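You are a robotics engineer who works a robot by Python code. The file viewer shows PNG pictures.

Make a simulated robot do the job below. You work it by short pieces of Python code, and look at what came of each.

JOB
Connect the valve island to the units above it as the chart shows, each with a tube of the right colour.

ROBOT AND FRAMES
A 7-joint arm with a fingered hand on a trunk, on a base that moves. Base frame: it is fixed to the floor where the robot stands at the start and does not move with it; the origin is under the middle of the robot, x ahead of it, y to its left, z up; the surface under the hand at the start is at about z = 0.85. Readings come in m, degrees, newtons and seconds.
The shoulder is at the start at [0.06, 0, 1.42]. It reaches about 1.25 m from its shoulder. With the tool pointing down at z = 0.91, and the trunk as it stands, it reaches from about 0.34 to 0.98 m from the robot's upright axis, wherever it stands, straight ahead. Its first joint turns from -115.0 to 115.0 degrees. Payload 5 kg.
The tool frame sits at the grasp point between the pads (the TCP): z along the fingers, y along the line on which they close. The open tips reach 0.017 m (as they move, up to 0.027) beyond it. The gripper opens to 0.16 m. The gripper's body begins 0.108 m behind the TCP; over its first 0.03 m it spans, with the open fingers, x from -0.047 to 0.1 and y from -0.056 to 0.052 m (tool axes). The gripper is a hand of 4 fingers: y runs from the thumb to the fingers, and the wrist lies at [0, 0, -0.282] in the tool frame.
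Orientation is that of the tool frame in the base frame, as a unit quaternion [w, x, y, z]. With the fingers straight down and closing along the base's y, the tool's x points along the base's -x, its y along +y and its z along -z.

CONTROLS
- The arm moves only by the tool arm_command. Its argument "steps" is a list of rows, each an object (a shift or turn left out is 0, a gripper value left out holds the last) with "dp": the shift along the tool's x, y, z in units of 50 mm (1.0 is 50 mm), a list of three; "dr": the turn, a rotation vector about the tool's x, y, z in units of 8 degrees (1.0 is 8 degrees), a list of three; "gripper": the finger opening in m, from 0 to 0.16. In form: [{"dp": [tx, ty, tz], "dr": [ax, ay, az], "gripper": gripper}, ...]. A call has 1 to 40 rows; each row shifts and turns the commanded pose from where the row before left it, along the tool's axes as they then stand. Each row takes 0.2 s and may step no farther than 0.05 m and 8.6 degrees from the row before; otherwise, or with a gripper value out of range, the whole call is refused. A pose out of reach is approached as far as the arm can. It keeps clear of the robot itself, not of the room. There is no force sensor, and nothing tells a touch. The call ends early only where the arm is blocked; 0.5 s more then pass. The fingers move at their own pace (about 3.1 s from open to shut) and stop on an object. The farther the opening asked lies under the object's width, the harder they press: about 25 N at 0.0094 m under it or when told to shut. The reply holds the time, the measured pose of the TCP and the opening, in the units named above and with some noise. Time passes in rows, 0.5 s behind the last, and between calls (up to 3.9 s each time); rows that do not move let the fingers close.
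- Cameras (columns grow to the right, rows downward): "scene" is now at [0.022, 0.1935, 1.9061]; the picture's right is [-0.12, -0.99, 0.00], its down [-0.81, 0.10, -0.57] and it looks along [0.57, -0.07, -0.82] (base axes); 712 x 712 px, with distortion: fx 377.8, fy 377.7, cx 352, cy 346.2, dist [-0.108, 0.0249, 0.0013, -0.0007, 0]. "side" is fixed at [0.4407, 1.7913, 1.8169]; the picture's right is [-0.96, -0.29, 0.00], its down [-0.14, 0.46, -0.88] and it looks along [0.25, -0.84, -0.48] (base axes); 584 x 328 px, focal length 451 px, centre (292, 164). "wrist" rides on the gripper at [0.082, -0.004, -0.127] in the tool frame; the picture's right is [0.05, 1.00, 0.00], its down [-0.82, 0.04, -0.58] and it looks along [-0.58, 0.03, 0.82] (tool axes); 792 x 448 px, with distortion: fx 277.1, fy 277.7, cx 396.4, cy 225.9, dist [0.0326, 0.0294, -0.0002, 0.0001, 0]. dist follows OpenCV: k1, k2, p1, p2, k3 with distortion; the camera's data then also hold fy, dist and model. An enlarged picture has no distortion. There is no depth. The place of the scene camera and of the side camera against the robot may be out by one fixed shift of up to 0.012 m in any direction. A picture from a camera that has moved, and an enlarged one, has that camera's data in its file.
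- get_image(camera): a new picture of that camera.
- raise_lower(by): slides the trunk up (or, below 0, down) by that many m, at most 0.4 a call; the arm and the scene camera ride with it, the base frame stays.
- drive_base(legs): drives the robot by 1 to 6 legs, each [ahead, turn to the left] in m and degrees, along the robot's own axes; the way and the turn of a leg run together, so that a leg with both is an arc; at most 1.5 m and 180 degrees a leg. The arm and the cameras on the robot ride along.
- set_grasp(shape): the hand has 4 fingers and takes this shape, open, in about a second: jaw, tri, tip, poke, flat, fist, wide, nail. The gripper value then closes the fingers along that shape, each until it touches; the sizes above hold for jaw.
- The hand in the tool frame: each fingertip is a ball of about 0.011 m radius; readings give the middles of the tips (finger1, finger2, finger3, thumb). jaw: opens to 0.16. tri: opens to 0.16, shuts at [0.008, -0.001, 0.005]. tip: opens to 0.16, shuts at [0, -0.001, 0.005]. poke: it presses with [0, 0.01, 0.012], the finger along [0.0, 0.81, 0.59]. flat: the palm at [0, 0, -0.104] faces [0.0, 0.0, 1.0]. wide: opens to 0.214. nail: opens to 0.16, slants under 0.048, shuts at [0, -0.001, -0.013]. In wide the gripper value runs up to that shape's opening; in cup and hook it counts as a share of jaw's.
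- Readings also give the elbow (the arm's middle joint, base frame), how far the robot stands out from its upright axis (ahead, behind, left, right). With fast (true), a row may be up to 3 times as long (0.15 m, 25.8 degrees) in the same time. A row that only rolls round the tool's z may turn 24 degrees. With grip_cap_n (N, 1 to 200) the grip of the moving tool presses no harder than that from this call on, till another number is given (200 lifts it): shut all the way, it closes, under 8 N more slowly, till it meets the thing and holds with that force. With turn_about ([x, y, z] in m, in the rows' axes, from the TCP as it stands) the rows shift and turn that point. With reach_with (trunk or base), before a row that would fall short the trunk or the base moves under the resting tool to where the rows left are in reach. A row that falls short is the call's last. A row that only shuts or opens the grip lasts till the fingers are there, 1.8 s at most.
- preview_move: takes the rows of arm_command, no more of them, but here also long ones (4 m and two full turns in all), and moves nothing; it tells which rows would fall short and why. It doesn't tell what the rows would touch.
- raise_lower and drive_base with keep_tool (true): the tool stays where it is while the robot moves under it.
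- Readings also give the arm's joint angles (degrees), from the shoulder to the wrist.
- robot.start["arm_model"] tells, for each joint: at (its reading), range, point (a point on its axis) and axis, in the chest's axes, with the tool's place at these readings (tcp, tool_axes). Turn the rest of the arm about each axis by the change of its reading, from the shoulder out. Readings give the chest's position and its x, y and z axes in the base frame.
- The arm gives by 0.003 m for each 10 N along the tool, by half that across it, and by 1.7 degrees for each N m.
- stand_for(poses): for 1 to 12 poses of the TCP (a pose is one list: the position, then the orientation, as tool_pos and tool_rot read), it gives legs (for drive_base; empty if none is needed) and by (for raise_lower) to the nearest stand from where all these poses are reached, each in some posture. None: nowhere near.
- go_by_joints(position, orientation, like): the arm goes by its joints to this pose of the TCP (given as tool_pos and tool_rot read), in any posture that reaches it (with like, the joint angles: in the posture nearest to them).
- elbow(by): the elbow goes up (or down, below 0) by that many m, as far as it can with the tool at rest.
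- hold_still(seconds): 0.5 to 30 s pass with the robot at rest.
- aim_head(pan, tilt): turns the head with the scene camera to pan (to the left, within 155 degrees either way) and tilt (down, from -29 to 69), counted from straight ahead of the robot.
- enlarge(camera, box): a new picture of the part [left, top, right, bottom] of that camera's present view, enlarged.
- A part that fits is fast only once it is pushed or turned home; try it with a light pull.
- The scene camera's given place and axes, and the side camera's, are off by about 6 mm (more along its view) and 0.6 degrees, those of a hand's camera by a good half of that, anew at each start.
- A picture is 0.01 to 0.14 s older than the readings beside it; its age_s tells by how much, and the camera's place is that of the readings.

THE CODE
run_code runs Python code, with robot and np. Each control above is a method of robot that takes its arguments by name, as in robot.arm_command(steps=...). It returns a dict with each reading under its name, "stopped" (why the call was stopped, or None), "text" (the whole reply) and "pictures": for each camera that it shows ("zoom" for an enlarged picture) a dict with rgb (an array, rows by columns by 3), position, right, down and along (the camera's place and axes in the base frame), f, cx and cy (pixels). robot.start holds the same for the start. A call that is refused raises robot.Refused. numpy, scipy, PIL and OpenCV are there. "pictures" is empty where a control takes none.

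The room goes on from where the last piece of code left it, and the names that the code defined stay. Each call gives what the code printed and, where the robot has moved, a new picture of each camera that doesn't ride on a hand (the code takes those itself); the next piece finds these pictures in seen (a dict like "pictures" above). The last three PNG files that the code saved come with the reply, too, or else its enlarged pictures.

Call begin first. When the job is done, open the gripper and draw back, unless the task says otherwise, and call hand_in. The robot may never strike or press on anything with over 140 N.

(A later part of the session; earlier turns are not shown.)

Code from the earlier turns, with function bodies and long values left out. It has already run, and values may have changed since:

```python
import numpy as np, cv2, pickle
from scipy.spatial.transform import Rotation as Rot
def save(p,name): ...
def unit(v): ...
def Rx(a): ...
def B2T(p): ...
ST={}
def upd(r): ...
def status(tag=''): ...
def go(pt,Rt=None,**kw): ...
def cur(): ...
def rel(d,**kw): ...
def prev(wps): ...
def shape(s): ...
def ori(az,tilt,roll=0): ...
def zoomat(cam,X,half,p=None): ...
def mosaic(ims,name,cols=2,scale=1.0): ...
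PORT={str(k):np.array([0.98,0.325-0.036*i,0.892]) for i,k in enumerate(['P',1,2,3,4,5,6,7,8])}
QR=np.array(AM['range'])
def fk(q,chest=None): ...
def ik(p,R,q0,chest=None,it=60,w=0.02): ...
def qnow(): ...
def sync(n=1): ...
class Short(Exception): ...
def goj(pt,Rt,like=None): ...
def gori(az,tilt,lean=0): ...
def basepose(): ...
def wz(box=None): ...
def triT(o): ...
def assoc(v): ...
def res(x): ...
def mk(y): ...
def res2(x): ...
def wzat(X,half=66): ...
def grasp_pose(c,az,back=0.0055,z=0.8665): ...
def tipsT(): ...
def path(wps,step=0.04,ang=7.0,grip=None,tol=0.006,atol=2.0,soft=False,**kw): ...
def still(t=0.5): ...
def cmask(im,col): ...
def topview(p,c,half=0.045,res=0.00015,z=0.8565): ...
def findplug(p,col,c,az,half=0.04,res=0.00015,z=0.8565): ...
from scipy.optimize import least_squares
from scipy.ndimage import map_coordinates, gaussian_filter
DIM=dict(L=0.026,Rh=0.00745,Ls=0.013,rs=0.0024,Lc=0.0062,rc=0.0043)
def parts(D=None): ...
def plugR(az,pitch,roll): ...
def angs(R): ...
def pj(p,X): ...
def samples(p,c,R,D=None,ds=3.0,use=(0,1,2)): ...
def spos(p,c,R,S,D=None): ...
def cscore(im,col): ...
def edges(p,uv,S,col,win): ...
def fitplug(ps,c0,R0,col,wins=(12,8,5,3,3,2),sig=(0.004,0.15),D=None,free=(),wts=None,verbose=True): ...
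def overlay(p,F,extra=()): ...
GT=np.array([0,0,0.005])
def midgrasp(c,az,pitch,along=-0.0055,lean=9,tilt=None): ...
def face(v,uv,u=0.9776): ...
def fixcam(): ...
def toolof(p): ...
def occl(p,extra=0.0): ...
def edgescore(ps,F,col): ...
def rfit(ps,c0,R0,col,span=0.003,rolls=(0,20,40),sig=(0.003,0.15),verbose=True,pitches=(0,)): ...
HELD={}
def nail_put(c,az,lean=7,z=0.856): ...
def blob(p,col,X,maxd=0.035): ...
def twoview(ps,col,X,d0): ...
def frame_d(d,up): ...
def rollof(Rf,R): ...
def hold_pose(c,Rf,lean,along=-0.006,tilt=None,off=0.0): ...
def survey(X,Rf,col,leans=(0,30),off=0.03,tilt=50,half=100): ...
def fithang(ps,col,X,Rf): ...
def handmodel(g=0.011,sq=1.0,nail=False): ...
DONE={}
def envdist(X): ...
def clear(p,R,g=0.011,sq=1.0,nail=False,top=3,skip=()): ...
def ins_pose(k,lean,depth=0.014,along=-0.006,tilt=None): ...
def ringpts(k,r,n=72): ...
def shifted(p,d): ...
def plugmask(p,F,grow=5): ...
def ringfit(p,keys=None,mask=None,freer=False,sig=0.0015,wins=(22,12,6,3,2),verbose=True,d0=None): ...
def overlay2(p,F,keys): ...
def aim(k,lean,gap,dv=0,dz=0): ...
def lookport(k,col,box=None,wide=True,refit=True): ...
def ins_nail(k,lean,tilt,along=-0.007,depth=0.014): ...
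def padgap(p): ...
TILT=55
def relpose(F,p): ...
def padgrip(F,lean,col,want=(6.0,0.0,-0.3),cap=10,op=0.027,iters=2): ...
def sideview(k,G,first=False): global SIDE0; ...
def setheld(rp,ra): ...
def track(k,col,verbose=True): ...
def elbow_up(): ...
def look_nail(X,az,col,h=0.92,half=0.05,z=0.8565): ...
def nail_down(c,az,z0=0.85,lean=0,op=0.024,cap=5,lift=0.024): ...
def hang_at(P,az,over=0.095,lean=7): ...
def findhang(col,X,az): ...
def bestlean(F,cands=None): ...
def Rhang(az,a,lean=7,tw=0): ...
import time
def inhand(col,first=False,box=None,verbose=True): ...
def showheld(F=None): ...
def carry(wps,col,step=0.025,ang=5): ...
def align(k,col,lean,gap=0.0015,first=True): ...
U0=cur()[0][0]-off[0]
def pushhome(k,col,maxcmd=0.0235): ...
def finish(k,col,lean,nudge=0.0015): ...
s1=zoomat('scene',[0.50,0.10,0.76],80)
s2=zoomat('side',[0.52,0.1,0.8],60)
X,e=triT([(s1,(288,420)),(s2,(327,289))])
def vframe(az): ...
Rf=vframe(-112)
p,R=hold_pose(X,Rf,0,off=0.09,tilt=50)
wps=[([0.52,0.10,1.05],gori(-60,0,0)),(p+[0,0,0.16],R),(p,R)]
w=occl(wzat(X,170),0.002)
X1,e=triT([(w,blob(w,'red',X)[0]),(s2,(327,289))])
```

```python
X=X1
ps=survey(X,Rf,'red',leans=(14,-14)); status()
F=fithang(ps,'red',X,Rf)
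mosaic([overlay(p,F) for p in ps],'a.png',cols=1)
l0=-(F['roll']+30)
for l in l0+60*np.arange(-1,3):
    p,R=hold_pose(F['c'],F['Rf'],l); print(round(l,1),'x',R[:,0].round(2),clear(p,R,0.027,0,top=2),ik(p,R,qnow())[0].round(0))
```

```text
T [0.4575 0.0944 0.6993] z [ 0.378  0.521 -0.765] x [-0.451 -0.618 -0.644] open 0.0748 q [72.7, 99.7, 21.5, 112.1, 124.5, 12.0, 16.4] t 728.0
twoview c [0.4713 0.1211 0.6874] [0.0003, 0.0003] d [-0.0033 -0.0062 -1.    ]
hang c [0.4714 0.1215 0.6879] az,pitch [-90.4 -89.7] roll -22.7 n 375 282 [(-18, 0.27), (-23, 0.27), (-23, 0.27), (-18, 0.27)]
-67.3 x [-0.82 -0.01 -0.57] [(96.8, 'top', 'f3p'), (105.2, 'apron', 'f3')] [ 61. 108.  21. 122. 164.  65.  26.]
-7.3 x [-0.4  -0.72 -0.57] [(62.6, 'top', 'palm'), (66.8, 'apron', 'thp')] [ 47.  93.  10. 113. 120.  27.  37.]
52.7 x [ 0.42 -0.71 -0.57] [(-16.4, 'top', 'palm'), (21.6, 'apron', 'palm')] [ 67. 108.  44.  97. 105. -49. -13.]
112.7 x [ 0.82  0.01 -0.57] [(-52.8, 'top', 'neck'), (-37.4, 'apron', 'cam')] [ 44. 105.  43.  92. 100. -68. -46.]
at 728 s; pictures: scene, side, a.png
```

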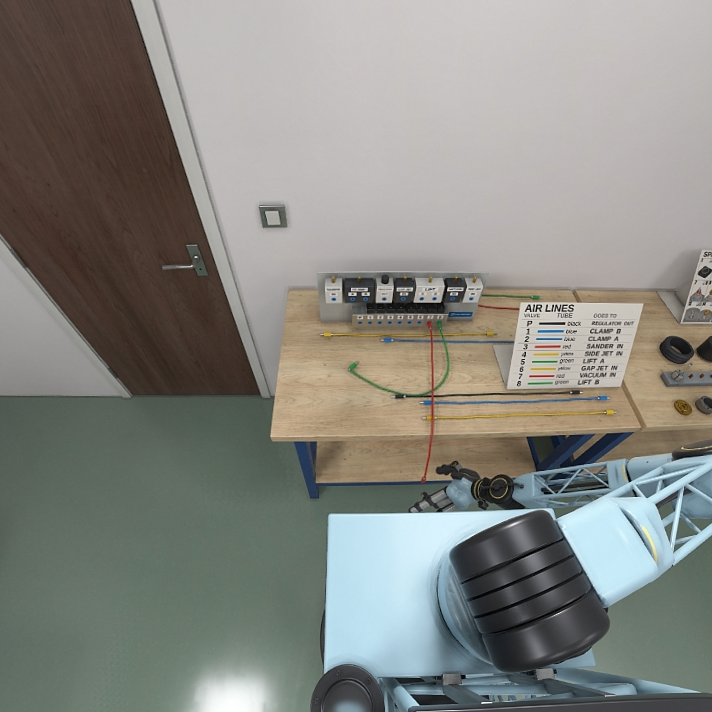

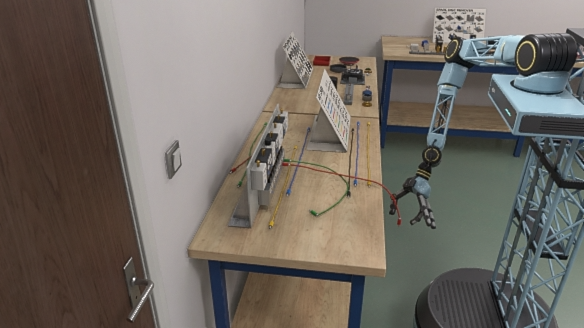

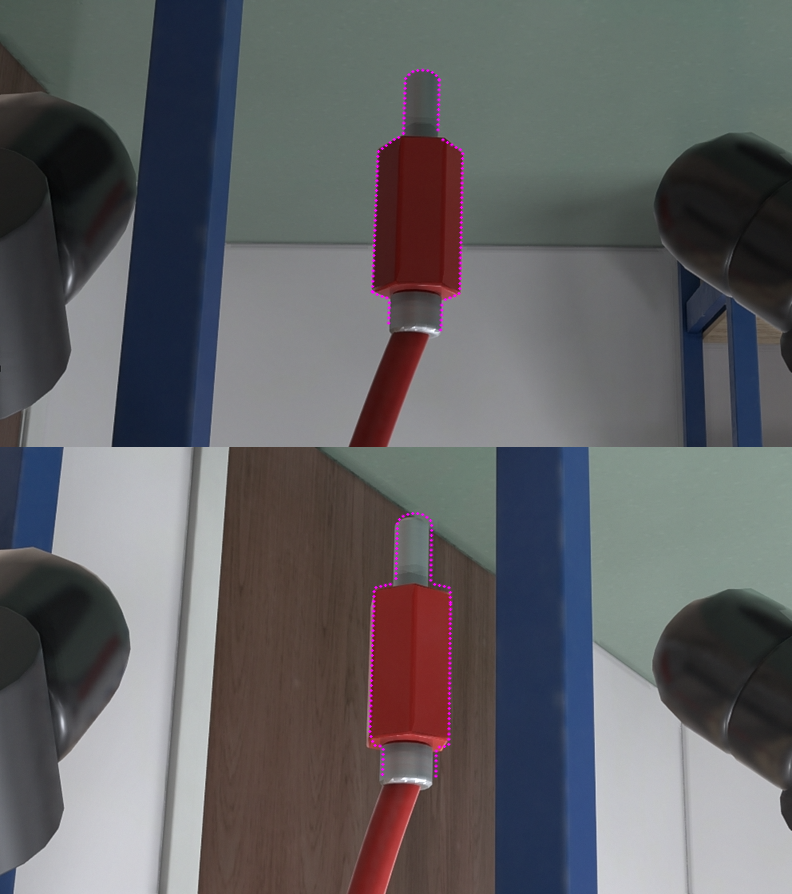

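```python
src='''
def rollfit(ps,F,col):
    """roll of the hex from its inner edges"""
    Rf=F['Rf']; rolls=np.arange(-30,30,1.0); tot=np.zeros(len(rolls))
    for p in ps:
        G=fitplug([p],F['c'],F['R'],col,wins=(6,4,3),sig=(0.0008,0.03),verbose=False); c=G['c']; Rg=frame_d(G['R'][:,0],Rf[:,2])
        f=gaussian_filter(p['rgb'].astype(float).sum(2),1.0); cam=unit(Rg.T@(B2T(p['position'])-c)); xs=np.linspace(-0.009,0.009,19)
        for i,rl in enumerate(rolls):
            for j in range(6):
                a=np.radians(rl+60*j); n=np.array([0,np.cos(a),np.sin(a)])
                if n@unit(cam*[0,1,1])<0.66: continue
                uv=pj(p,c+(np.outer(xs,[1,0,0])+n*(DIM['Rh']-0.0001))@Rg.T); t=unit(uv[-1]-uv[0]); nn=np.array([t[1],-t[0]])
                v=[map_coordinates(f,[uv[:,1]+s*nn[1],uv[:,0]+s*nn[0]],order=1,mode='nearest') for s in (-2.5,0,2.5)]
                tot[i]+=min(0.15,(abs(np.median(v[0]-v[2]))+abs(np.median(v[1]-(v[0]+v[2])/2)))/(np.median(v[1])+40))
    tot=gaussian_filter(tot,2.0,mode='wrap'); r=float(rolls[tot.argmax()]); print('roll by inner edges',r,'(outline %.0f)'%F['roll'],'peak/median %.1f'%(tot.max()/np.median(tot)))
    return r,tot.max()/np.median(tot)
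def setroll(F,r): F['roll']=r; F['R']=F['Rf']@Rx(r)
'''
open('lib14.py','a').write(src); exec(src)
r,pk=rollfit(ps,F,'red')
if abs(r+16)<7: setroll(F,r)
else: setroll(F,-16)
l=-(F['roll']+30)
ims=padgrip(F,l,'red'); status()
mosaic(ims,'a.png',cols=1)
```

```text
roll by inner edges -13.0 (outline -23) peak/median 28.6
open pinch: plug at [ 6.9 -1.9 -1.3] [-0.2 -0.4 29.3] two-view [ 6.8 -3.1 -1.7] score 0.34
open pinch: plug at [ 5.7 -0.   0.3] [ -0.2  -0.5 -29.4] two-view [ 6.3 -0.6 -0.1] score 0.34
held (along,left,up) [ 5.3 -0.3  0.1] yaw,pitch,roll [  2.6   1.  -29.5] open 0.0085 sc 0.21 133/177
 T [0.47   0.1187 0.6991] z [ 0.359  0.443 -0.822] x [-0.511 -0.643 -0.57 ] open 0.0085 q [58.2, 96.4, 17.2, 115.1, 139.9, 24.3, 15.3] t 733.5
at 733 s; pictures: scene, side, a.png
```

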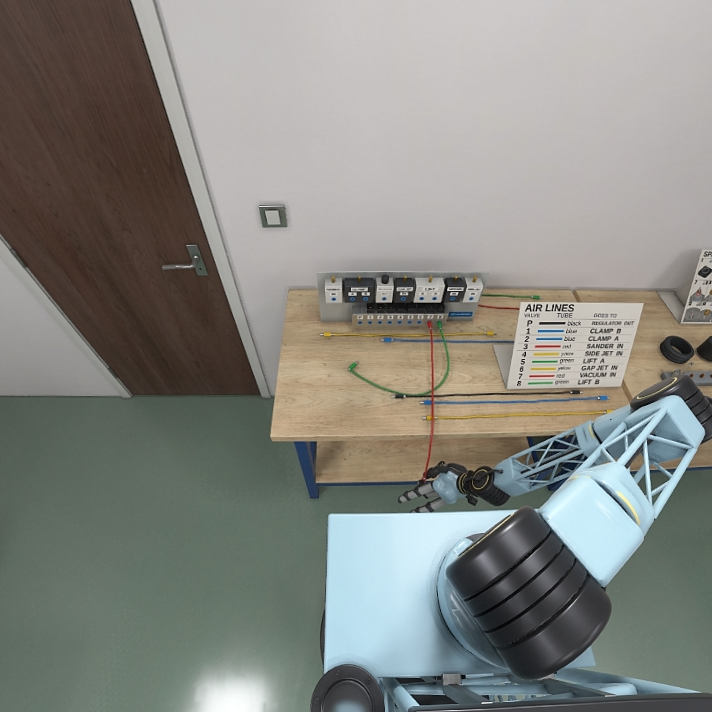

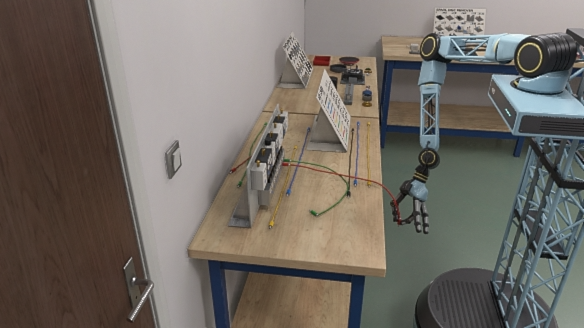

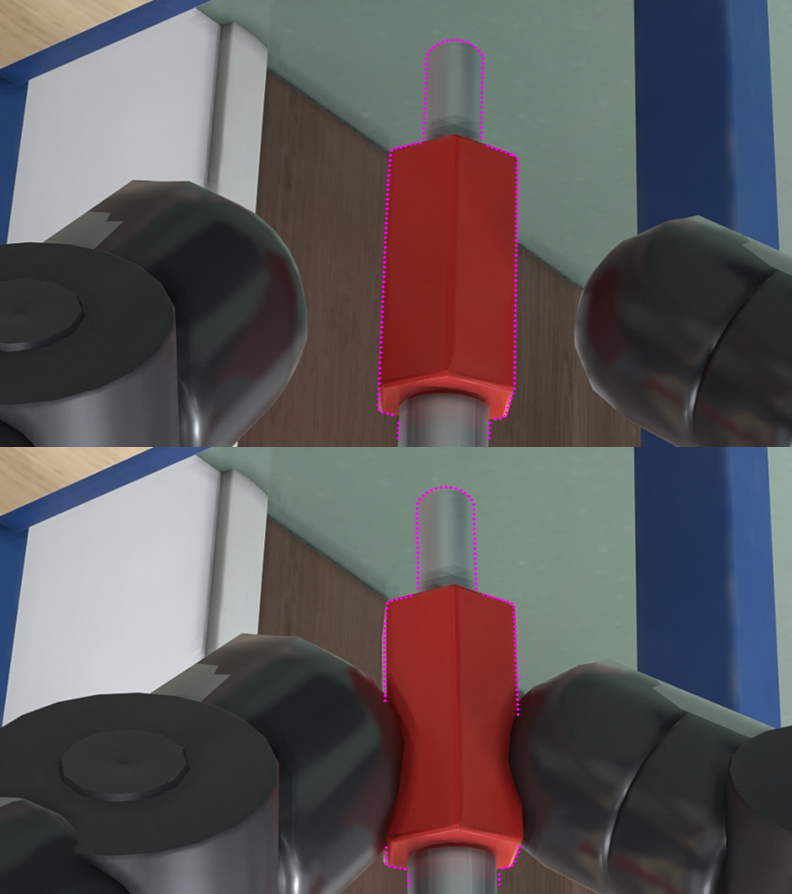

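```python
def pori(az,pitch,lean=0): return plugR(az,pitch,0)@Rx(-lean)@ori(0,TILT,0)
k='VAC'; col='red'; lean=45
wps=[([0.46,0.08,0.84],pori(-120,-55)),([0.52,0.01,0.96],pori(-95,-25)),([0.64,-0.03,1.03],pori(-50,-10,15)),([0.78,-0.01,1.04],pori(-15,0,35)),aim(k,lean,0.04)]
def simpath(wps,q=None,w=0.02):
    q=qnow() if q is None else q; p0,R0=cur()
    for p1,R1 in wps:
        rv=Rot.from_matrix(R0.T@R1).as_rotvec(); cl=(99,)
        for t in np.linspace(0,1,9)[1:]:
            p=p0+(np.array(p1)-p0)*t; R=R0@Rot.from_rotvec(rv*t).as_matrix(); q,e=ik(p,R,q,it=12,w=w); cl=min(cl,clear(p,R)[0])
        print(np.round(p1,3),q.round(0),round(e,4),cl); p0,R0=np.array(p1),R1
simpath(wps); print(prev(wps)[:300])
```

```text
[0.46 0.08 0.84] [ -1.  69. -12. 131. 149.  23.  55.] 0.0 (33.7, 'top', 'thp')
[0.52 0.01 0.96] [-31.  65. -34. 130. 120.   2.  77.] 0.0 (45.9, 'top', 'thp')
[ 0.64 -0.03  1.03] [-61. 100. -68. 130. 127.  35.  49.] 0.0 (98.5, 'top', 'thn')
[ 0.78 -0.01  1.04] [-67. 133. -82. 122. 151.  46.  28.] 0.0 (88.4, 'chart', 'f3')
[0.901 0.007 1.016] [-57. 139. -93. 106. 158.  39.  19.] 0.0 (51.9, 'units', 'f1')
would fall short: row 9, 10 (row 9: the arm would meet the robot's body; short by 0.059 m and 18.0 degrees; another posture of the arm reaches the last pose; with reach_with the robot looks for a place from which the rows are in reach)
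fingertips at the last pose, as now bent (base frame): [[0.911,
at 733 s; pictures: scene, side
```

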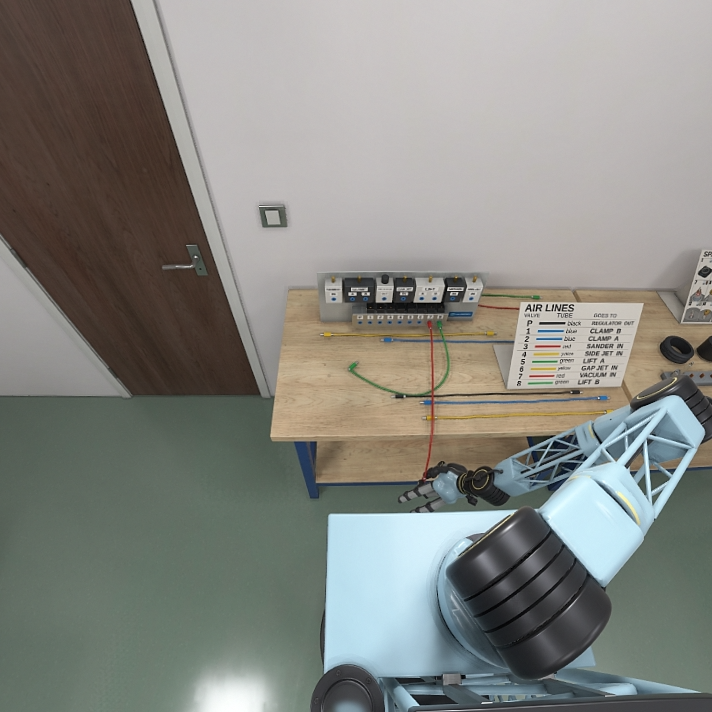

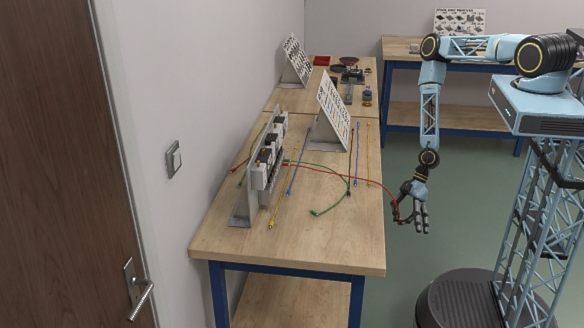

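```python
src='''
def pori(az,pitch,lean=0): return plugR(az,pitch,0)@Rx(-lean)@ori(0,TILT,0)
def jplan(wps,qend,q0=None,verbose=True,g=0.011):
    """joint configurations for the waypoints, blended from the present ones to the family qend"""
    q0=qnow() if q0 is None else np.array(q0,float); qN=ik(np.array(wps[-1][0]),wps[-1][1],qend,w=0.0)[0]
    P=[fk(q0)[:2]]+[(np.array(p,float),R) for p,R in wps]
    s=np.cumsum([np.linalg.norm(P[i+1][0]-P[i][0])+0.2*Rot.from_matrix(P[i][1].T@P[i+1][1]).magnitude() for i in range(len(wps))]); s/=s[-1]
    Q=[q0]+[q0+(qN-q0)*t for t in s]
    def res(x):
        Qs=np.vstack([q0,x.reshape(-1,7)]); r=[]
        for i in range(1,len(Qs)):
            p,R,_,_=fk(Qs[i]); r+=[(p-P[i][0])*3000,Rot.from_matrix(R@P[i][1].T).as_rotvec()*600,(Qs[i]-Qs[i-1])*0.05/np.sqrt(len(wps)*(s[i-1]-(s[i-2] if i>1 else 0))+1e-3),[Qs[i][2]*0.04]]
        return np.concatenate(r+[(Qs[-1]-qN)*0.1])
    lo=np.tile(QR[:,0]+4,len(wps)); hi=np.tile(QR[:,1]-4,len(wps))
    x=least_squares(res,np.clip(np.ravel(Q[1:]),lo+.1,hi-.1),bounds=(lo,hi),max_nfev=40).x; Q=np.vstack([q0,x.reshape(-1,7)])
    for i in range(1,len(Q)):
        dev=0; da=0; cl=(99,); rv=Rot.from_matrix(P[i-1][1].T@P[i][1]).as_rotvec()
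        for t in np.linspace(0,1,9)[1:]:
            p,R,_,_=fk(Q[i-1]+(Q[i]-Q[i-1])*t); dev=max(dev,np.linalg.norm(p-P[i-1][0]-(P[i][0]-P[i-1][0])*t)); cl=min(cl,clear(p,R,g)[0])
            da=max(da,np.degrees(Rot.from_matrix(R.T@P[i-1][1]@Rot.from_rotvec(rv*t).as_matrix()).magnitude()))
        if verbose: print(P[i][0].round(3),Q[i].round(0),'err %.4f dev %.3f %.0f deg'%(np.linalg.norm(p-P[i][0]),dev,da),cl)
    return Q[1:]
def carryj(wps,Q,col):
    ims=[]
    for (p,R),q in zip(wps,Q):
        t0=ST['r']['clock']; goj(p,R,like=q); print('   q',qnow().round(0),'dt %.1f'%(ST['r']['clock']-t0),end=' ')
        if col is None: print(); continue
        a,Fh=inhand(col); ims.append(overlay(a,Fh)); rp=ori(0,TILT,0)@(HELD['c']-GT)*1000
        if abs(rp[2])>3.5 or ST['r']['opening']<0.006 or Fh['sc']<0.10: print('GRIP DOUBTFUL'); mosaic(ims,'a.png',scale=0.5); raise Short()
    return ims
'''
open('lib15.py','w').write(src); exec(src)
Q=jplan(wps,[5,69,0,99,23,-55,30])
```

```text
[0.46 0.08 0.84] [ -0.  69. -12. 131. 150.  22.  54.] err 0.0000 dev 0.058 9 deg (41.8, 'top', 'thp')
[0.52 0.01 0.96] [  8.  56.   7. 130.  81. -36. 100.] err 0.0000 dev 0.085 16 deg (55.4, 'top', 'thp')
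[ 0.64 -0.03  1.03] [  9.  54.   8. 130.  57. -53.  69.] err 0.0000 dev 0.009 2 deg (96.7, 'top', 'thn')
[ 0.78 -0.01  1.04] [  5.  60.   2. 122.  33. -65.  49.] err 0.0000 dev 0.009 1 deg (88.4, 'chart', 'f3')
[0.901 0.007 1.016] [  4.  67.   1. 106.  26. -61.  36.] err 0.0000 dev 0.002 0 deg (51.9, 'units', 'f1')
at 733 s; pictures: none, as the robot has not moved
```

```python
src='''
def subdiv(wps,ns):
    out=[]; p0,R0=cur()
    for (p1,R1),n in zip(wps,ns):
        rv=Rot.from_matrix(R0.T@R1).as_rotvec(); p1=np.array(p1,float)
        out+=[(p0+(p1-p0)*t,R0@Rot.from_rotvec(rv*t).as_matrix()) for t in np.arange(1,n+1)/n]; p0,R0=p1,R1
    return out
'''
open('lib15.py','a').write(src); exec(src)
w2=subdiv(wps,[2,3,1,1,1]); Q=jplan(w2,[5,69,0,99,23,-55,30])
ims=carryj(w2[:5],Q[:5],col); mosaic(ims[-4:],'a.png',scale=0.5)
```

```text
[0.464 0.101 0.769] [ 24.  79.   1. 126. 149.  33.  37.] err 0.0000 dev 0.021 3 deg (36.8, 'top', 'thp')
[0.46 0.08 0.84] [ -4.  70. -15. 131. 144.  24.  62.] err 0.0000 dev 0.012 2 deg (39.2, 'top', 'thp')
[0.48  0.057 0.88 ] [-20.  69. -27. 131. 130.  20.  77.] err 0.0000 dev 0.005 1 deg (42.7, 'top', 'thp')
[0.5   0.033 0.92 ] [  5.  59.   1. 130.  70. -22. 119.] err 0.0000 dev 0.063 11 deg (61.2, 'top', 'thn')
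[0.52 0.01 0.96] [  4.  56.   3. 130.  82. -33. 101.] err 0.0000 dev 0.003 1 deg (63.1, 'top', 'thn')
[ 0.64 -0.03  1.03] [  5.  53.   3. 130.  57. -50.  71.] err 0.0000 dev 0.010 2 deg (96.8, 'top', 'thn')
[ 0.78 -0.01  1.04] [  4.  60.   1. 122.  33. -64.  50.] err 0.0000 dev 0.008 1 deg (88.4, 'chart', 'f3')
[0.901 0.007 1.016] [  4.  67.   1. 106.  26. -61.  36.] err 0.0000 dev 0.002 0 deg (51.9, 'units', 'f1')
   q [ 23.  79.   0. 126. 148.  33.  39.] dt 3.4 held (along,left,up) [ 5.5 -0.4 -0. ] yaw,pitch,roll [  2.9   0.4 -29.6] open 0.0085 sc 0.27 160/208
   q [ -4.  70. -15. 131. 143.  25.  62.] dt 2.6 held (along,left,up) [ 5.4 -0.3  0.3] yaw,pitch,roll [  2.7  -0.7 -28.2] open 0.0085 sc 0.25 162/207
   q [-20.  68. -27. 131. 130.  20.  77.] dt 1.9 held (along,left,up) [ 5.5 -0.4  0.2] yaw,pitch,roll [  2.8  -0.6 -28.5] open 0.0085 sc 0.25 156/208
Traceback (most recent call last):
  File "code108", line 11, in <module>
    ims=carryj(w2[:5],Q[:5],col); mosaic(ims[-4:],'a.png',scale=0.5)
Refused: it found no way there; nothing moved
at 741 s; pictures: scene, side, 1030_zoom.png, 1032_zoom.png, 1034_zoom.png
```

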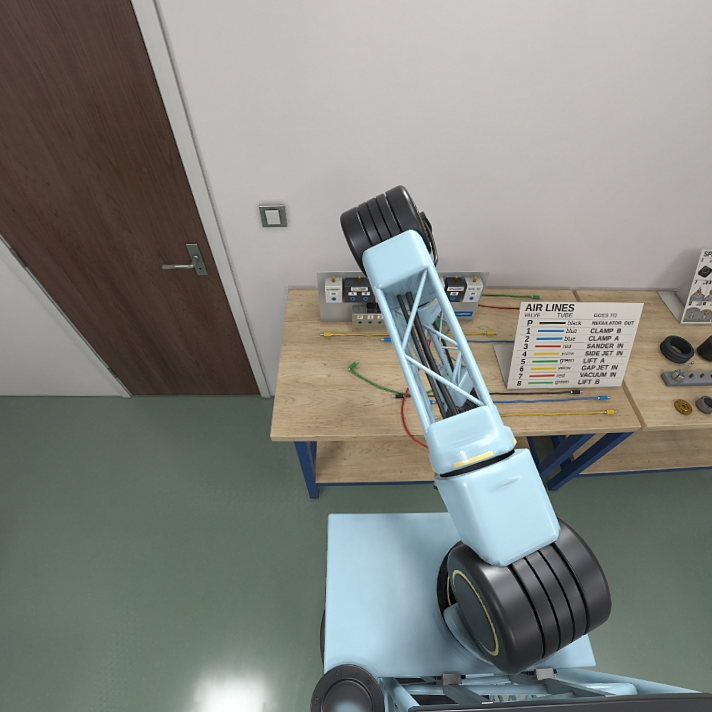

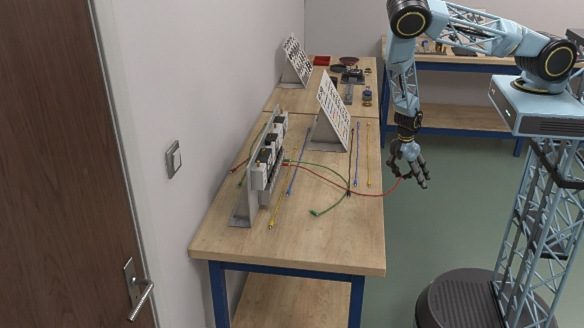

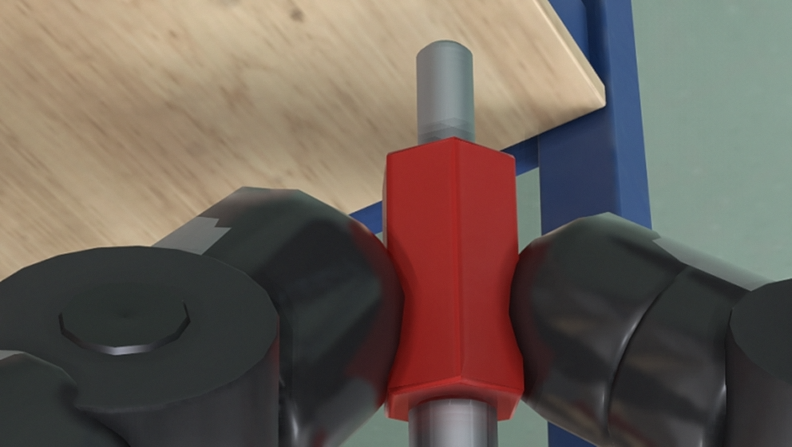

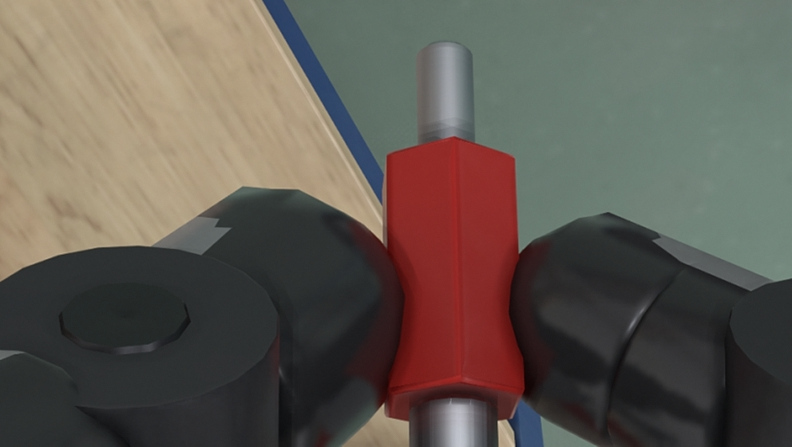

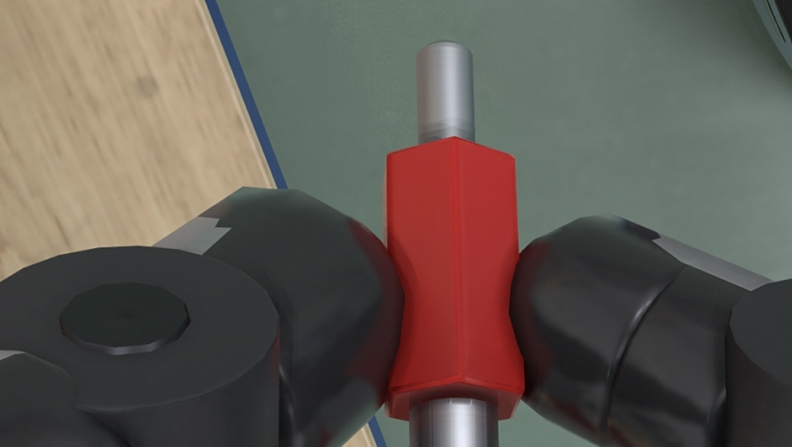

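```python
q0=qnow(); q1=Q[4]
mid=[]
for t in (0.25,0.5,0.75):
    q=q0+(q1-q0)*t; p,R,_,_=fk(q); print(q.round(0),p,np.linalg.norm(p-PORT['7']-[-0.032,0,0]).round(3),clear(p,R)[0]); mid.append((q,p,R))
```

```text
[-14.  65. -19. 131. 118.   7.  83.] [0.4443 0.0595 0.8865] 0.501 (72.2, 'top', 'thp')
[ -8.  62. -12. 131. 106.  -6.  89.] [0.439  0.0502 0.9029] 0.507 (83.5, 'top', 'thp')
[ -2.  59.  -5. 130.  94. -19.  95.] [0.4651 0.0321 0.9258] 0.482 (89.7, 'top', 'thn')
at 741 s; pictures: none, as the robot has not moved
```

```python
ims=carryj([(p,R) for q,p,R in mid]+w2[4:7],[q for q,p,R in mid]+list(Q[4:7]),col); mosaic(ims[-4:],'a.png',scale=0.5); status()
```

```text
q [-14.  65. -19. 131. 119.   7.  82.] dt 1.2 held (along,left,up) [ 5.5 -0.5  0.3] yaw,pitch,roll [  3.    0.1 -29.7] open 0.0085 sc 0.24 154/201
   q [ -7.  62. -11. 130. 105.  -7.  90.] dt 1.2 held (along,left,up) [ 5.3 -0.5  0.8] yaw,pitch,roll [  3.    0.2 -29.5] open 0.0086 sc 0.29 162/207
   q [ -1.  59.  -4. 130.  95. -20.  94.] dt 1.3 held (along,left,up) [ 5.  -0.4  1.3] yaw,pitch,roll [ 2.3 -1.1 29.9] open 0.0083 sc 0.26 178/194
   q [  4.  56.   2. 130.  82. -32. 101.] dt 1.1 held (along,left,up) [ 5.5 -0.5  0.2] yaw,pitch,roll [ 2.3 -0.3 29.3] open 0.0083 sc 0.30 176/192
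   q [  4.  53.   3. 130.  57. -50.  71.] dt 1.7 held (along,left,up) [ 5.8 -0.5 -0.2] yaw,pitch,roll [ 2.   0.8 29.4] open 0.0083 sc 0.30 189/200
   q [  4.  60.   1. 122.  33. -64.  50.] dt 1.6 held (along,left,up) [ 5.7 -0.5  0.1] yaw,pitch,roll [ 2.1  0.5 29.3] open 0.0083 sc 0.30 177/195
 T [ 0.7807 -0.0102  1.0391] z [ 0.704 -0.531 -0.471] x [0.678 0.303 0.67 ] open 0.0083 q [3.8, 59.9, 1.1, 121.7, 33.0, -63.8, 49.5] t 749.5
at 749 s; pictures: scene, side, a.png
```

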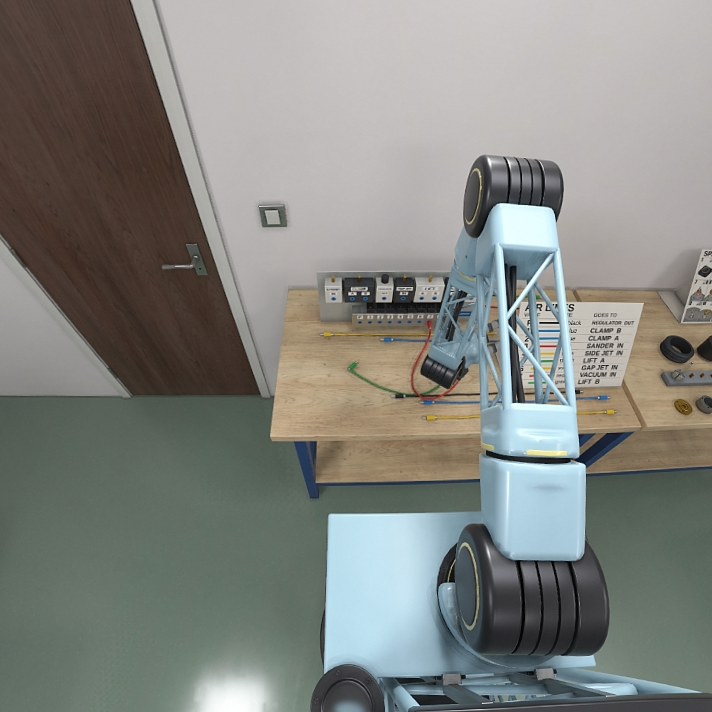

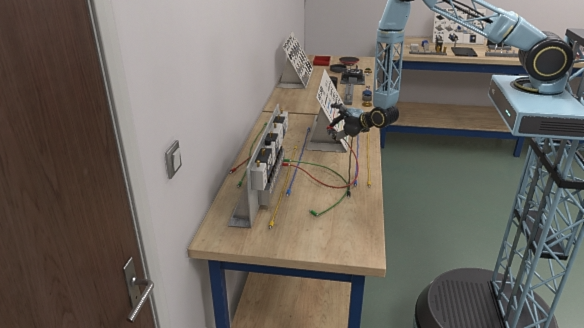

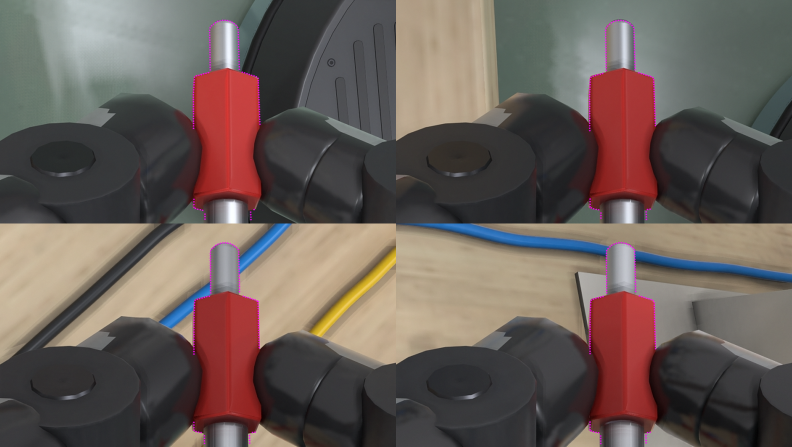

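```python
go(*aim(k,lean,0.035),step=0.02); still(); inhand(col); print(clear(*aim(k,lean,-0.014)), ST['r']['fingertips'])
q,G,off=align(k,col,lean); status()
sd=sideview(k,G)
mosaic([overlay2(q,G,[k]),cv2.resize(overlay2(sd,G,[k]),None,fx=1.35,fy=1.35),wz()],'a.png',cols=1)
```

```text
held (along,left,up) [ 5.8 -0.5 -0.1] yaw,pitch,roll [ 2.2  1.1 29.4] open 0.0083 sc 0.27 174/194
[(3.0, 'units', 'thn'), (14.4, 'brass', 'f1'), (32.6, 'sol', 'thn')] [[0.0297, 0.0952, 0.0043], [-0.0001, 0.0132, 0.0056], [-0.0293, 0.1026, 0.0023], [0.0001, -0.0164, 0.0044]]
held (along,left,up) [ 5.8 -0.5 -0.2] yaw,pitch,roll [ 2.3  1.9 29.3] open 0.0083 sc 0.33 152/167
rings ['LB', 'VAC', 'SIDE'] shift mm [ 0.71 -0.7  -1.41] n 209 inl 208 rms 0.47 
rings ['VAC', 'SIDE'] shift mm [ 1.08 -1.   -1.57] n 139 inl 129 rms 0.49 
tip - port (u,v,z) mm [-7.16 -0.36 -0.43] az,pitch [0.6 0.9] t 753.7
held (along,left,up) [ 5.6 -0.5  0.2] yaw,pitch,roll [ 2.2  1.1 29. ] open 0.0083 sc 0.35 158/169
rings ['LB', 'VAC', 'SIDE'] shift mm [ 0.11 -0.18  0.42] n 202 inl 198 rms 0.44 
rings ['VAC', 'SIDE'] shift mm [ 0.39 -0.54  0.07] n 132 inl 126 rms 0.43 
tip - port (u,v,z) mm [-1.55 -0.33  0.1 ] az,pitch [0.1 0.3] t 754.8
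 T [0.9396 0.006  1.015 ] z [ 0.809 -0.44  -0.389] x [0.586 0.556 0.59 ] open 0.0083 q [0.3, 68.0, -3.1, 100.3, 28.2, -55.3, 36.6] t 754.8
rings ['LA', 'LB', 'VAC', 'SIDE'] shift mm [-5.91  0.82 -0.3 ] n 260 inl 170 rms 0.69
at 755 s; pictures: scene, side, a.png
```

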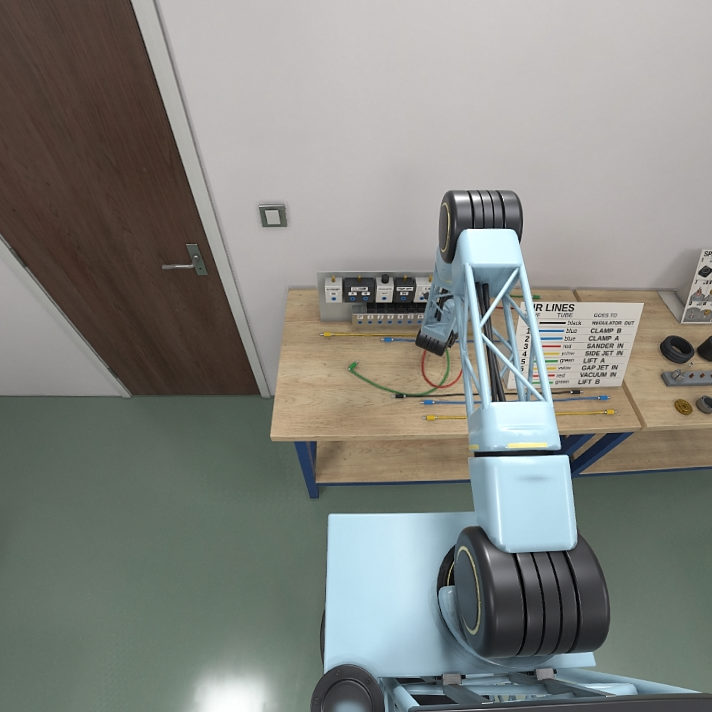

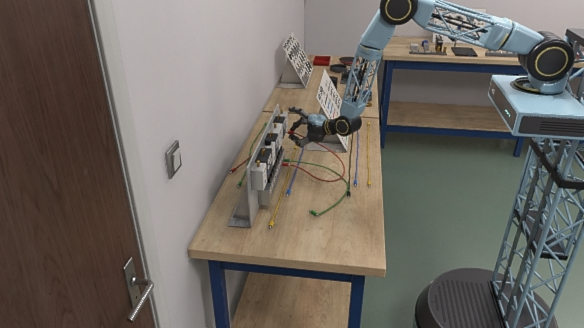

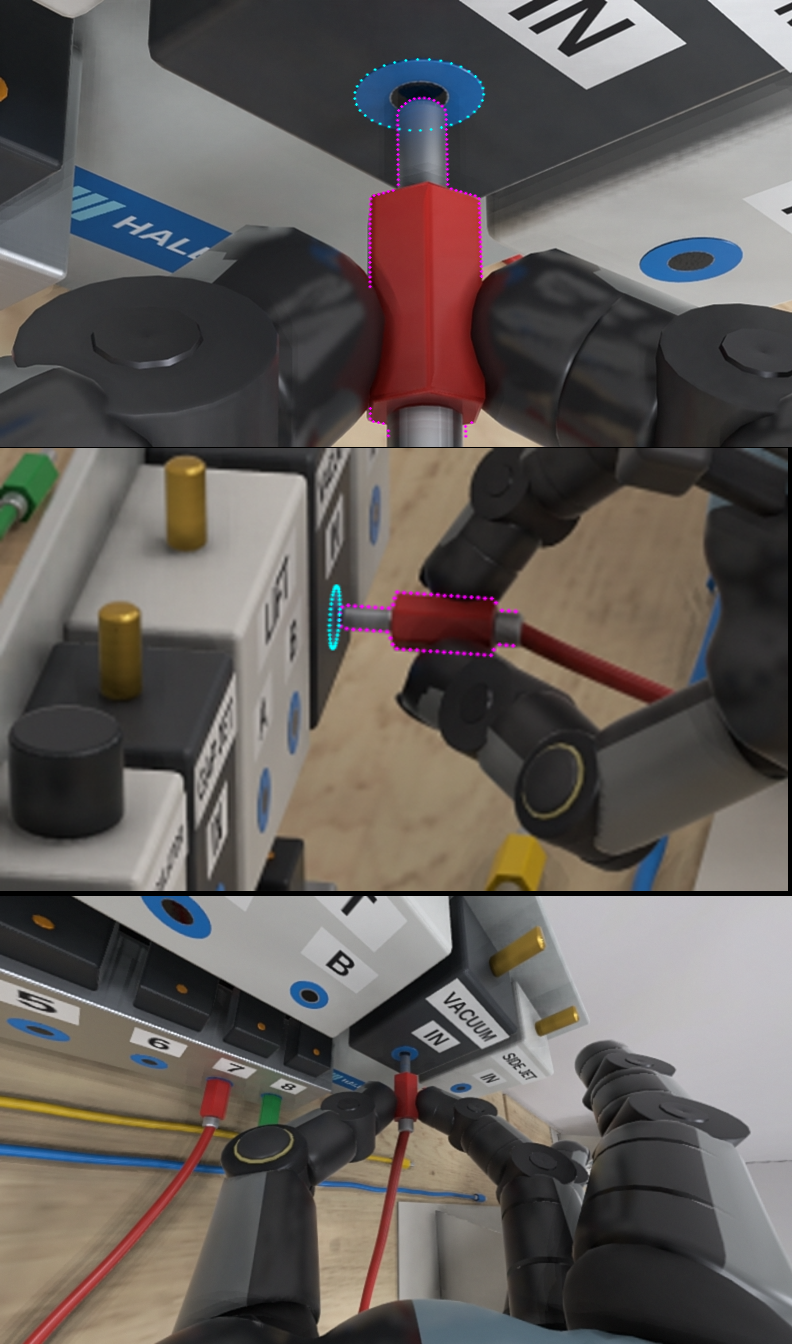

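```python
src='''
def pushin(k,col,off):
    global U0
    U0=cur()[0][0]-off[0]; ims=[]
    for d in (0.003,0.0075):
        c=cur()[0]; go([U0+d,c[1],c[2]],None,step=0.002,soft=True); q,G,o,sl=track(k,col); ims.append(overlay2(q,G,[k]))
        if o[0]<d*0.4 or np.abs(o[1:]).max()>0.002 or np.linalg.norm(sl)>0.003: print('NOT ENTERING'); mosaic(ims,'a.png',scale=0.6); raise Short()
    i2,o=pushhome(k,col); return ims+i2,o
'''
open('lib15.py','a').write(src); exec(src)
ims,o=pushin(k,col,off); mosaic(ims[-4:],'a.png',scale=0.6)
```

```text
depth 2.7 tip v,z [0.3 0.4] centre v,z [0.5 0.4] az,pitch [-0.4  0.1] slip [-0.1  0.  -0. ] hand u -33.7 cmd u -31.5 sc 0.34 open 0.0082
depth 6.3 tip v,z [0.5 0.9] centre v,z [ 0.4 -0.3] az,pitch [0.4 2.7] slip [-0.3 -0.1 -0. ] hand u -29.9 cmd u -27.0 sc 0.37 open 0.0082
depth 7.8 tip v,z [0.4 0.9] centre v,z [0.1 0.1] az,pitch [0.8 1.7] slip [-0.8 -0.2  0.5] hand u -27.9 cmd u -24.0 sc 0.39 open 0.0088
depth 9.0 tip v,z [0.1 0.8] centre v,z [-0.1  0. ] az,pitch [0.4 1.7] slip [-1.  -0.2  0.5] hand u -26.6 cmd u -22.0 sc 0.38 open 0.0088
depth 9.3 tip v,z [0.1 0.6] centre v,z [-0.1 -0.1] az,pitch [0.6 1.5] slip [-1.2 -0.2  0.8] hand u -26.0 cmd u -20.0 sc 0.39 open 0.0089
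depth 12.9 tip v,z [-0.1  0.3] centre v,z [ 0.  -0.2] az,pitch [-0.1  1. ] slip [-1.1 -0.3  0.6] hand u -22.5 cmd u -18.0 sc 0.35 open 0.0089
depth 14.6 tip v,z [-0.7 -0.5] centre v,z [-0.7 -0.6] az,pitch [0.1 0.3] slip [-1.2 -0.7  0.5] hand u -20.7 cmd u -16.0 sc 0.40 open 0.009
depth 14.7 tip v,z [-0.8 -0.6] centre v,z [-0.8 -0.7] az,pitch [0.1 0.3] slip [-1.3 -0.6  0.4] hand u -20.5 cmd u -14.0 sc 0.39 open 0.009
depth 14.6 tip v,z [-0.8 -0.4] centre v,z [-0.7 -0.5] az,pitch [0.1 0.2] slip [-1.4 -0.7  0.4] hand u -20.5 cmd u -12.0 sc 0.39 open 0.0095
cmd depth 22.5
at 760 s; pictures: scene, side, a.png
```

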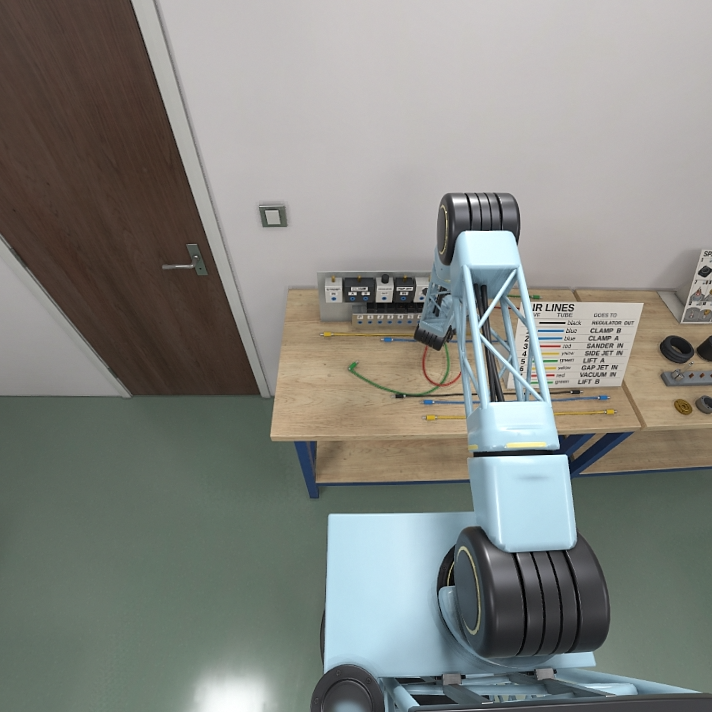

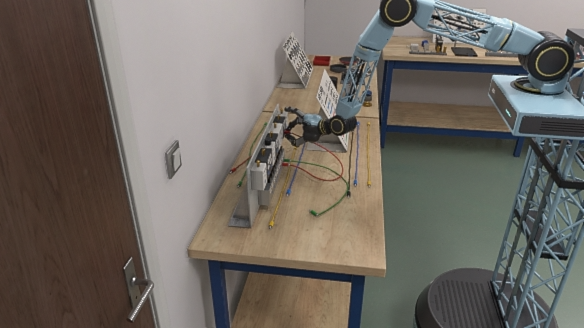

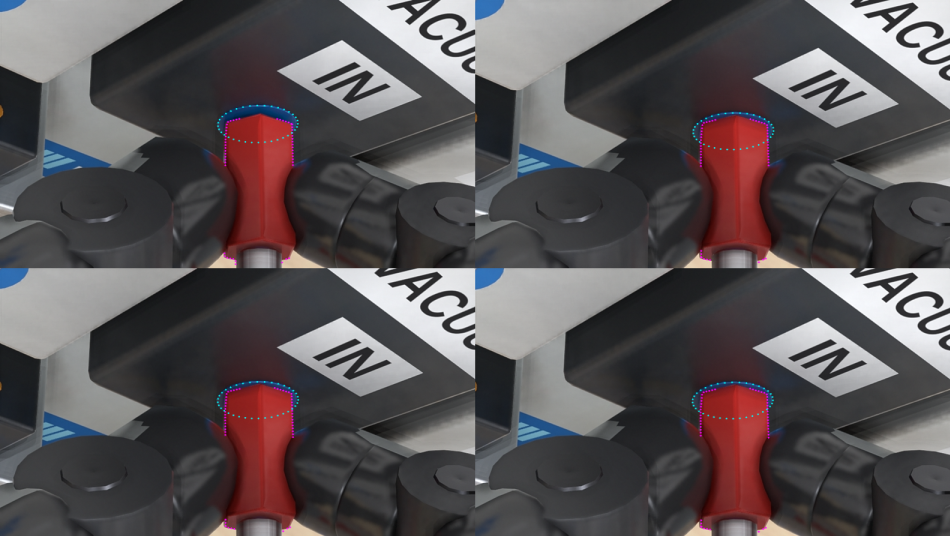

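```python
a,b=finish(k,col,lean,nudge=0); status()
rel([-0.05,0.04,0.07]); c=wz()
mosaic([a,b,c] if b is not None else [a],'a.png',cols=1); print(DONE)
```

```text
depth 14.6 tip v,z [-0.5 -0.2] centre v,z [-0.5 -0.4] az,pitch [0.3 0.3] slip [-0.  -0.8 -0.1] hand u -22.0 cmd u -24.2 sc 0.37 open 0.0091
 T [0.9162 0.038  1.0468] z [ 0.808 -0.44  -0.391] x [0.588 0.555 0.589] open 0.0196 q [-1.8, 63.6, -2.1, 106.3, 30.7, -57.3, 36.0] t 767.1
{'8': 'green', '7': 'red', 'VAC': 'red'}
at 768 s; pictures: scene, side, a.png
```

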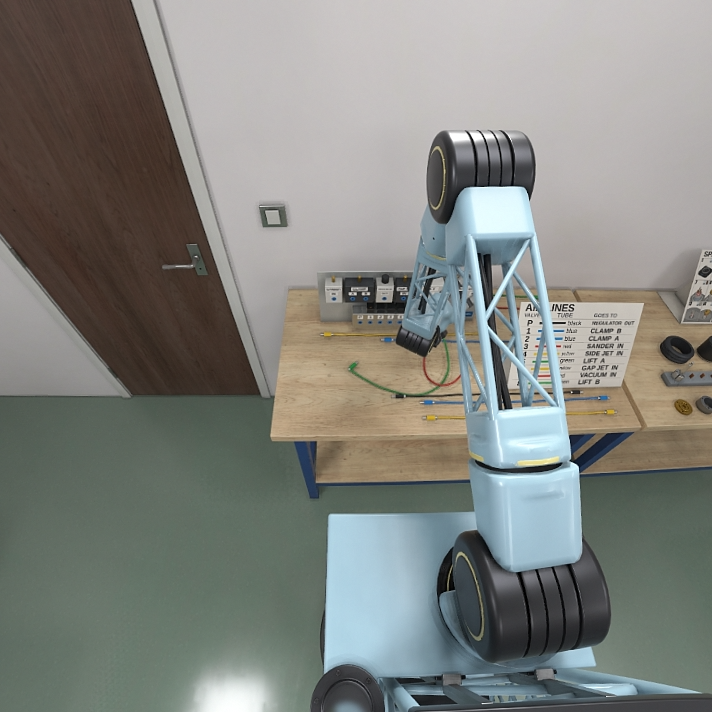

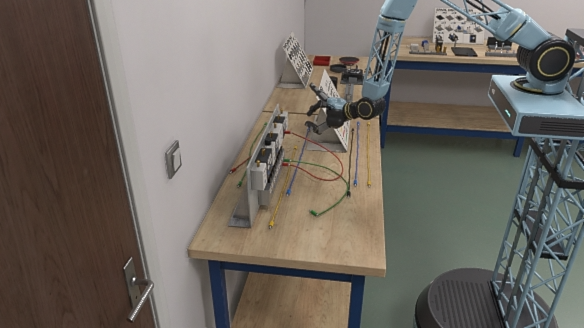

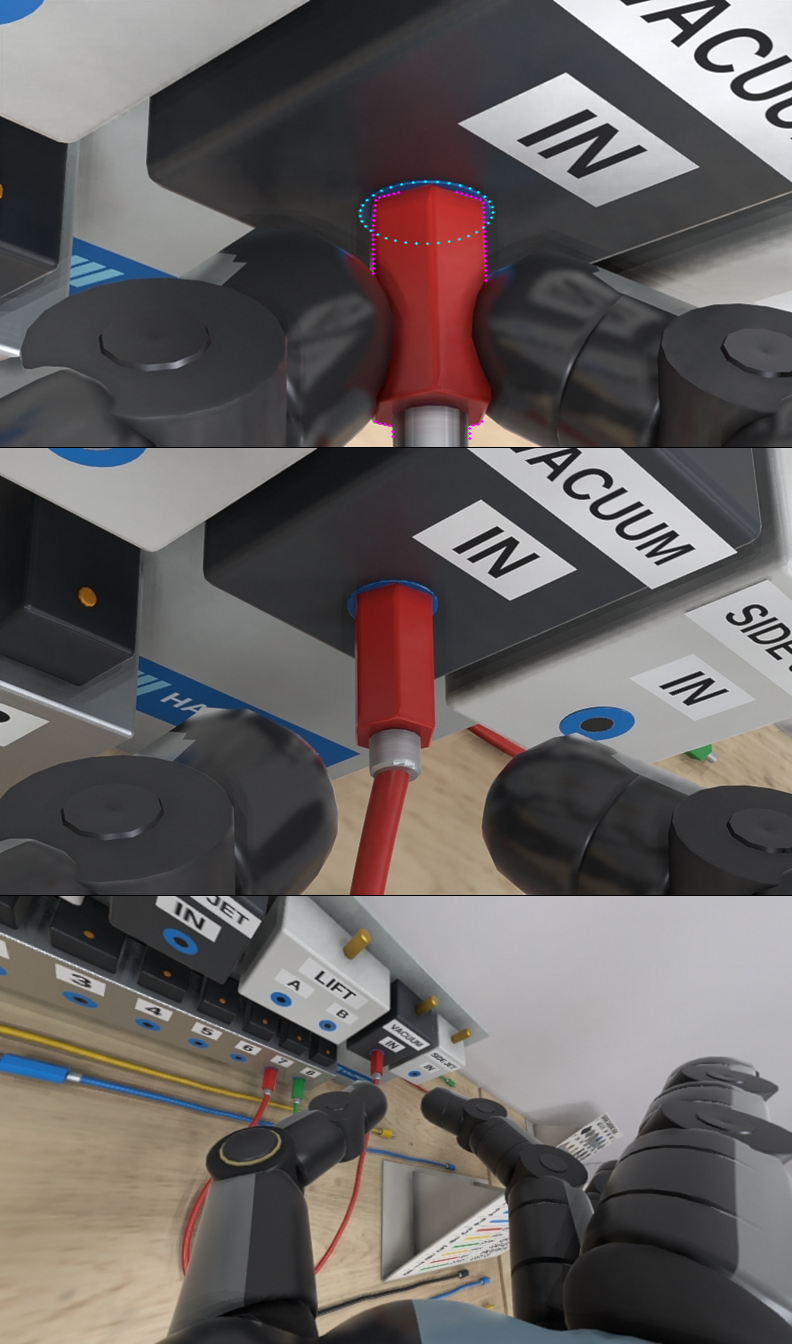

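```python
src='''
def natq(p,R,j7=None):
    best=None; c,h=basepose(); a=-(np.degrees(np.arctan2(p[1]-c[1],p[0]-c[0]))-h)
    for q7 in ((-120,0,120) if j7 is None else (j7,)):
        for q6 in (-40,40):
            def f(q):
                pp,RR,_,_=fk(q); return np.r_[(pp-p)*3000,Rot.from_matrix(RR@R.T).as_rotvec()*600,q[2]*0.04,q[4]*0.02,q[6]*0.004]
            s=least_squares(f,np.clip([a,70,0,100,0,q6,q7],QR[:,0]+6,QR[:,1]-6),bounds=(QR[:,0]+5,QR[:,1]-5),max_nfev=30)
            if best is None or s.cost<best.cost: best=s
    return best.x
def move(wps,col=None,qend=None,dry=False,ds=0.12,da=28,verbose=False,g=None,mincl=3,nail=None):
    """Cartesian waypoints, run as small joint moves in the natural posture"""
    p0,R0=cur(); ns=[]
    for p1,R1 in wps:
        ns.append(max(1,int(np.ceil(np.linalg.norm(np.array(p1)-p0)/ds)),int(np.ceil(np.degrees(Rot.from_matrix(R0.T@R1).magnitude())/da)))); p0,R0=np.array(p1,float),R1
    w=subdiv(wps,ns); Q=jplan(w,natq(*w[-1]) if qend is None else qend,verbose=verbose); ends=set(np.cumsum(ns)-1); seq=[]; q0=qnow(); cl=(99,); dev=0; pa=cur()[0]
    g=ST['r']['opening'] if g is None else g; nail=(ST['r']['shape']=='nail') if nail is None else nail
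    for i,((p,R),q) in enumerate(zip(w,Q)):
        n=int(np.ceil(np.abs(q-q0)[[2,4,5]].max()/24+1e-6))
        if np.linalg.norm(fk(q)[0]-p)>0.003: print('OUT OF REACH',p,q.round(0)); raise Short()
        for t in np.arange(1,n)/n:
            qq=q0+(q-q0)*t; seq.append((*fk(qq)[:2],qq,False))
        for t in np.linspace(0,1,7)[1:]:
            pp,RR=fk(q0+(q-q0)*t)[:2]; cl=min(cl,clear(pp,RR,min(g,0.16),1.0 if g<0.015 else 0.0,nail)[0]); dev=max(dev,np.linalg.norm(pp-pa-(p-pa)*t))
        seq.append((p,R,q,i in ends)); q0=q; pa=p
    print('move: %d legs, end q'%len(seq),Q[-1].round(0),'least clearance',cl,'dev %.3f'%dev)
    if dry: return
    if cl[0]<mincl: raise Short()
    ims=[]
    for p,R,q,e in seq:
        goj(p,R,like=q)
        if col and e:
            a,Fh=inhand(col); ims.append(overlay(a,Fh)); rp=ori(0,TILT,0)@(HELD['c']-GT)*1000
            if abs(rp[2])>3.5 or ST['r']['opening']<0.006 or Fh['sc']<0.10: print('GRIP DOUBTFUL'); mosaic(ims,'a.png',scale=0.5); raise Short()
    return ims
'''
open('lib15.py','a').write(src); exec(src)
t0=time.time()
move([([0.78,0.25,1.10],gori(20,25,10)),([0.79,0.36,1.0],gori(55,0,0))]); print(time.time()-t0)
shape('nail'); status()
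c,az,tv=look_nail([0.80,0.36],55,'green'); save(tv,'a.png'); save(wz(),'b.png')
```

```text
move: 6 legs, end q [-17.  57.  -1.  92.   2.  31.  49.] least clearance (56.0, 'units', 'f1') dev 0.007
4.548977613449097
 T [0.7915 0.3594 1.0007] z [ 0.001  0.003 -1.   ] x [0.573 0.82  0.003] open 0.159 q [-17.4, 57.3, -1.8, 91.9, 3.1, 30.8, 47.9] t 776.5
plug green [0.8132 0.3473] az 136.6 L,W 0.0272 0.0146
at 778 s; pictures: scene, side, a.png, b.png
```

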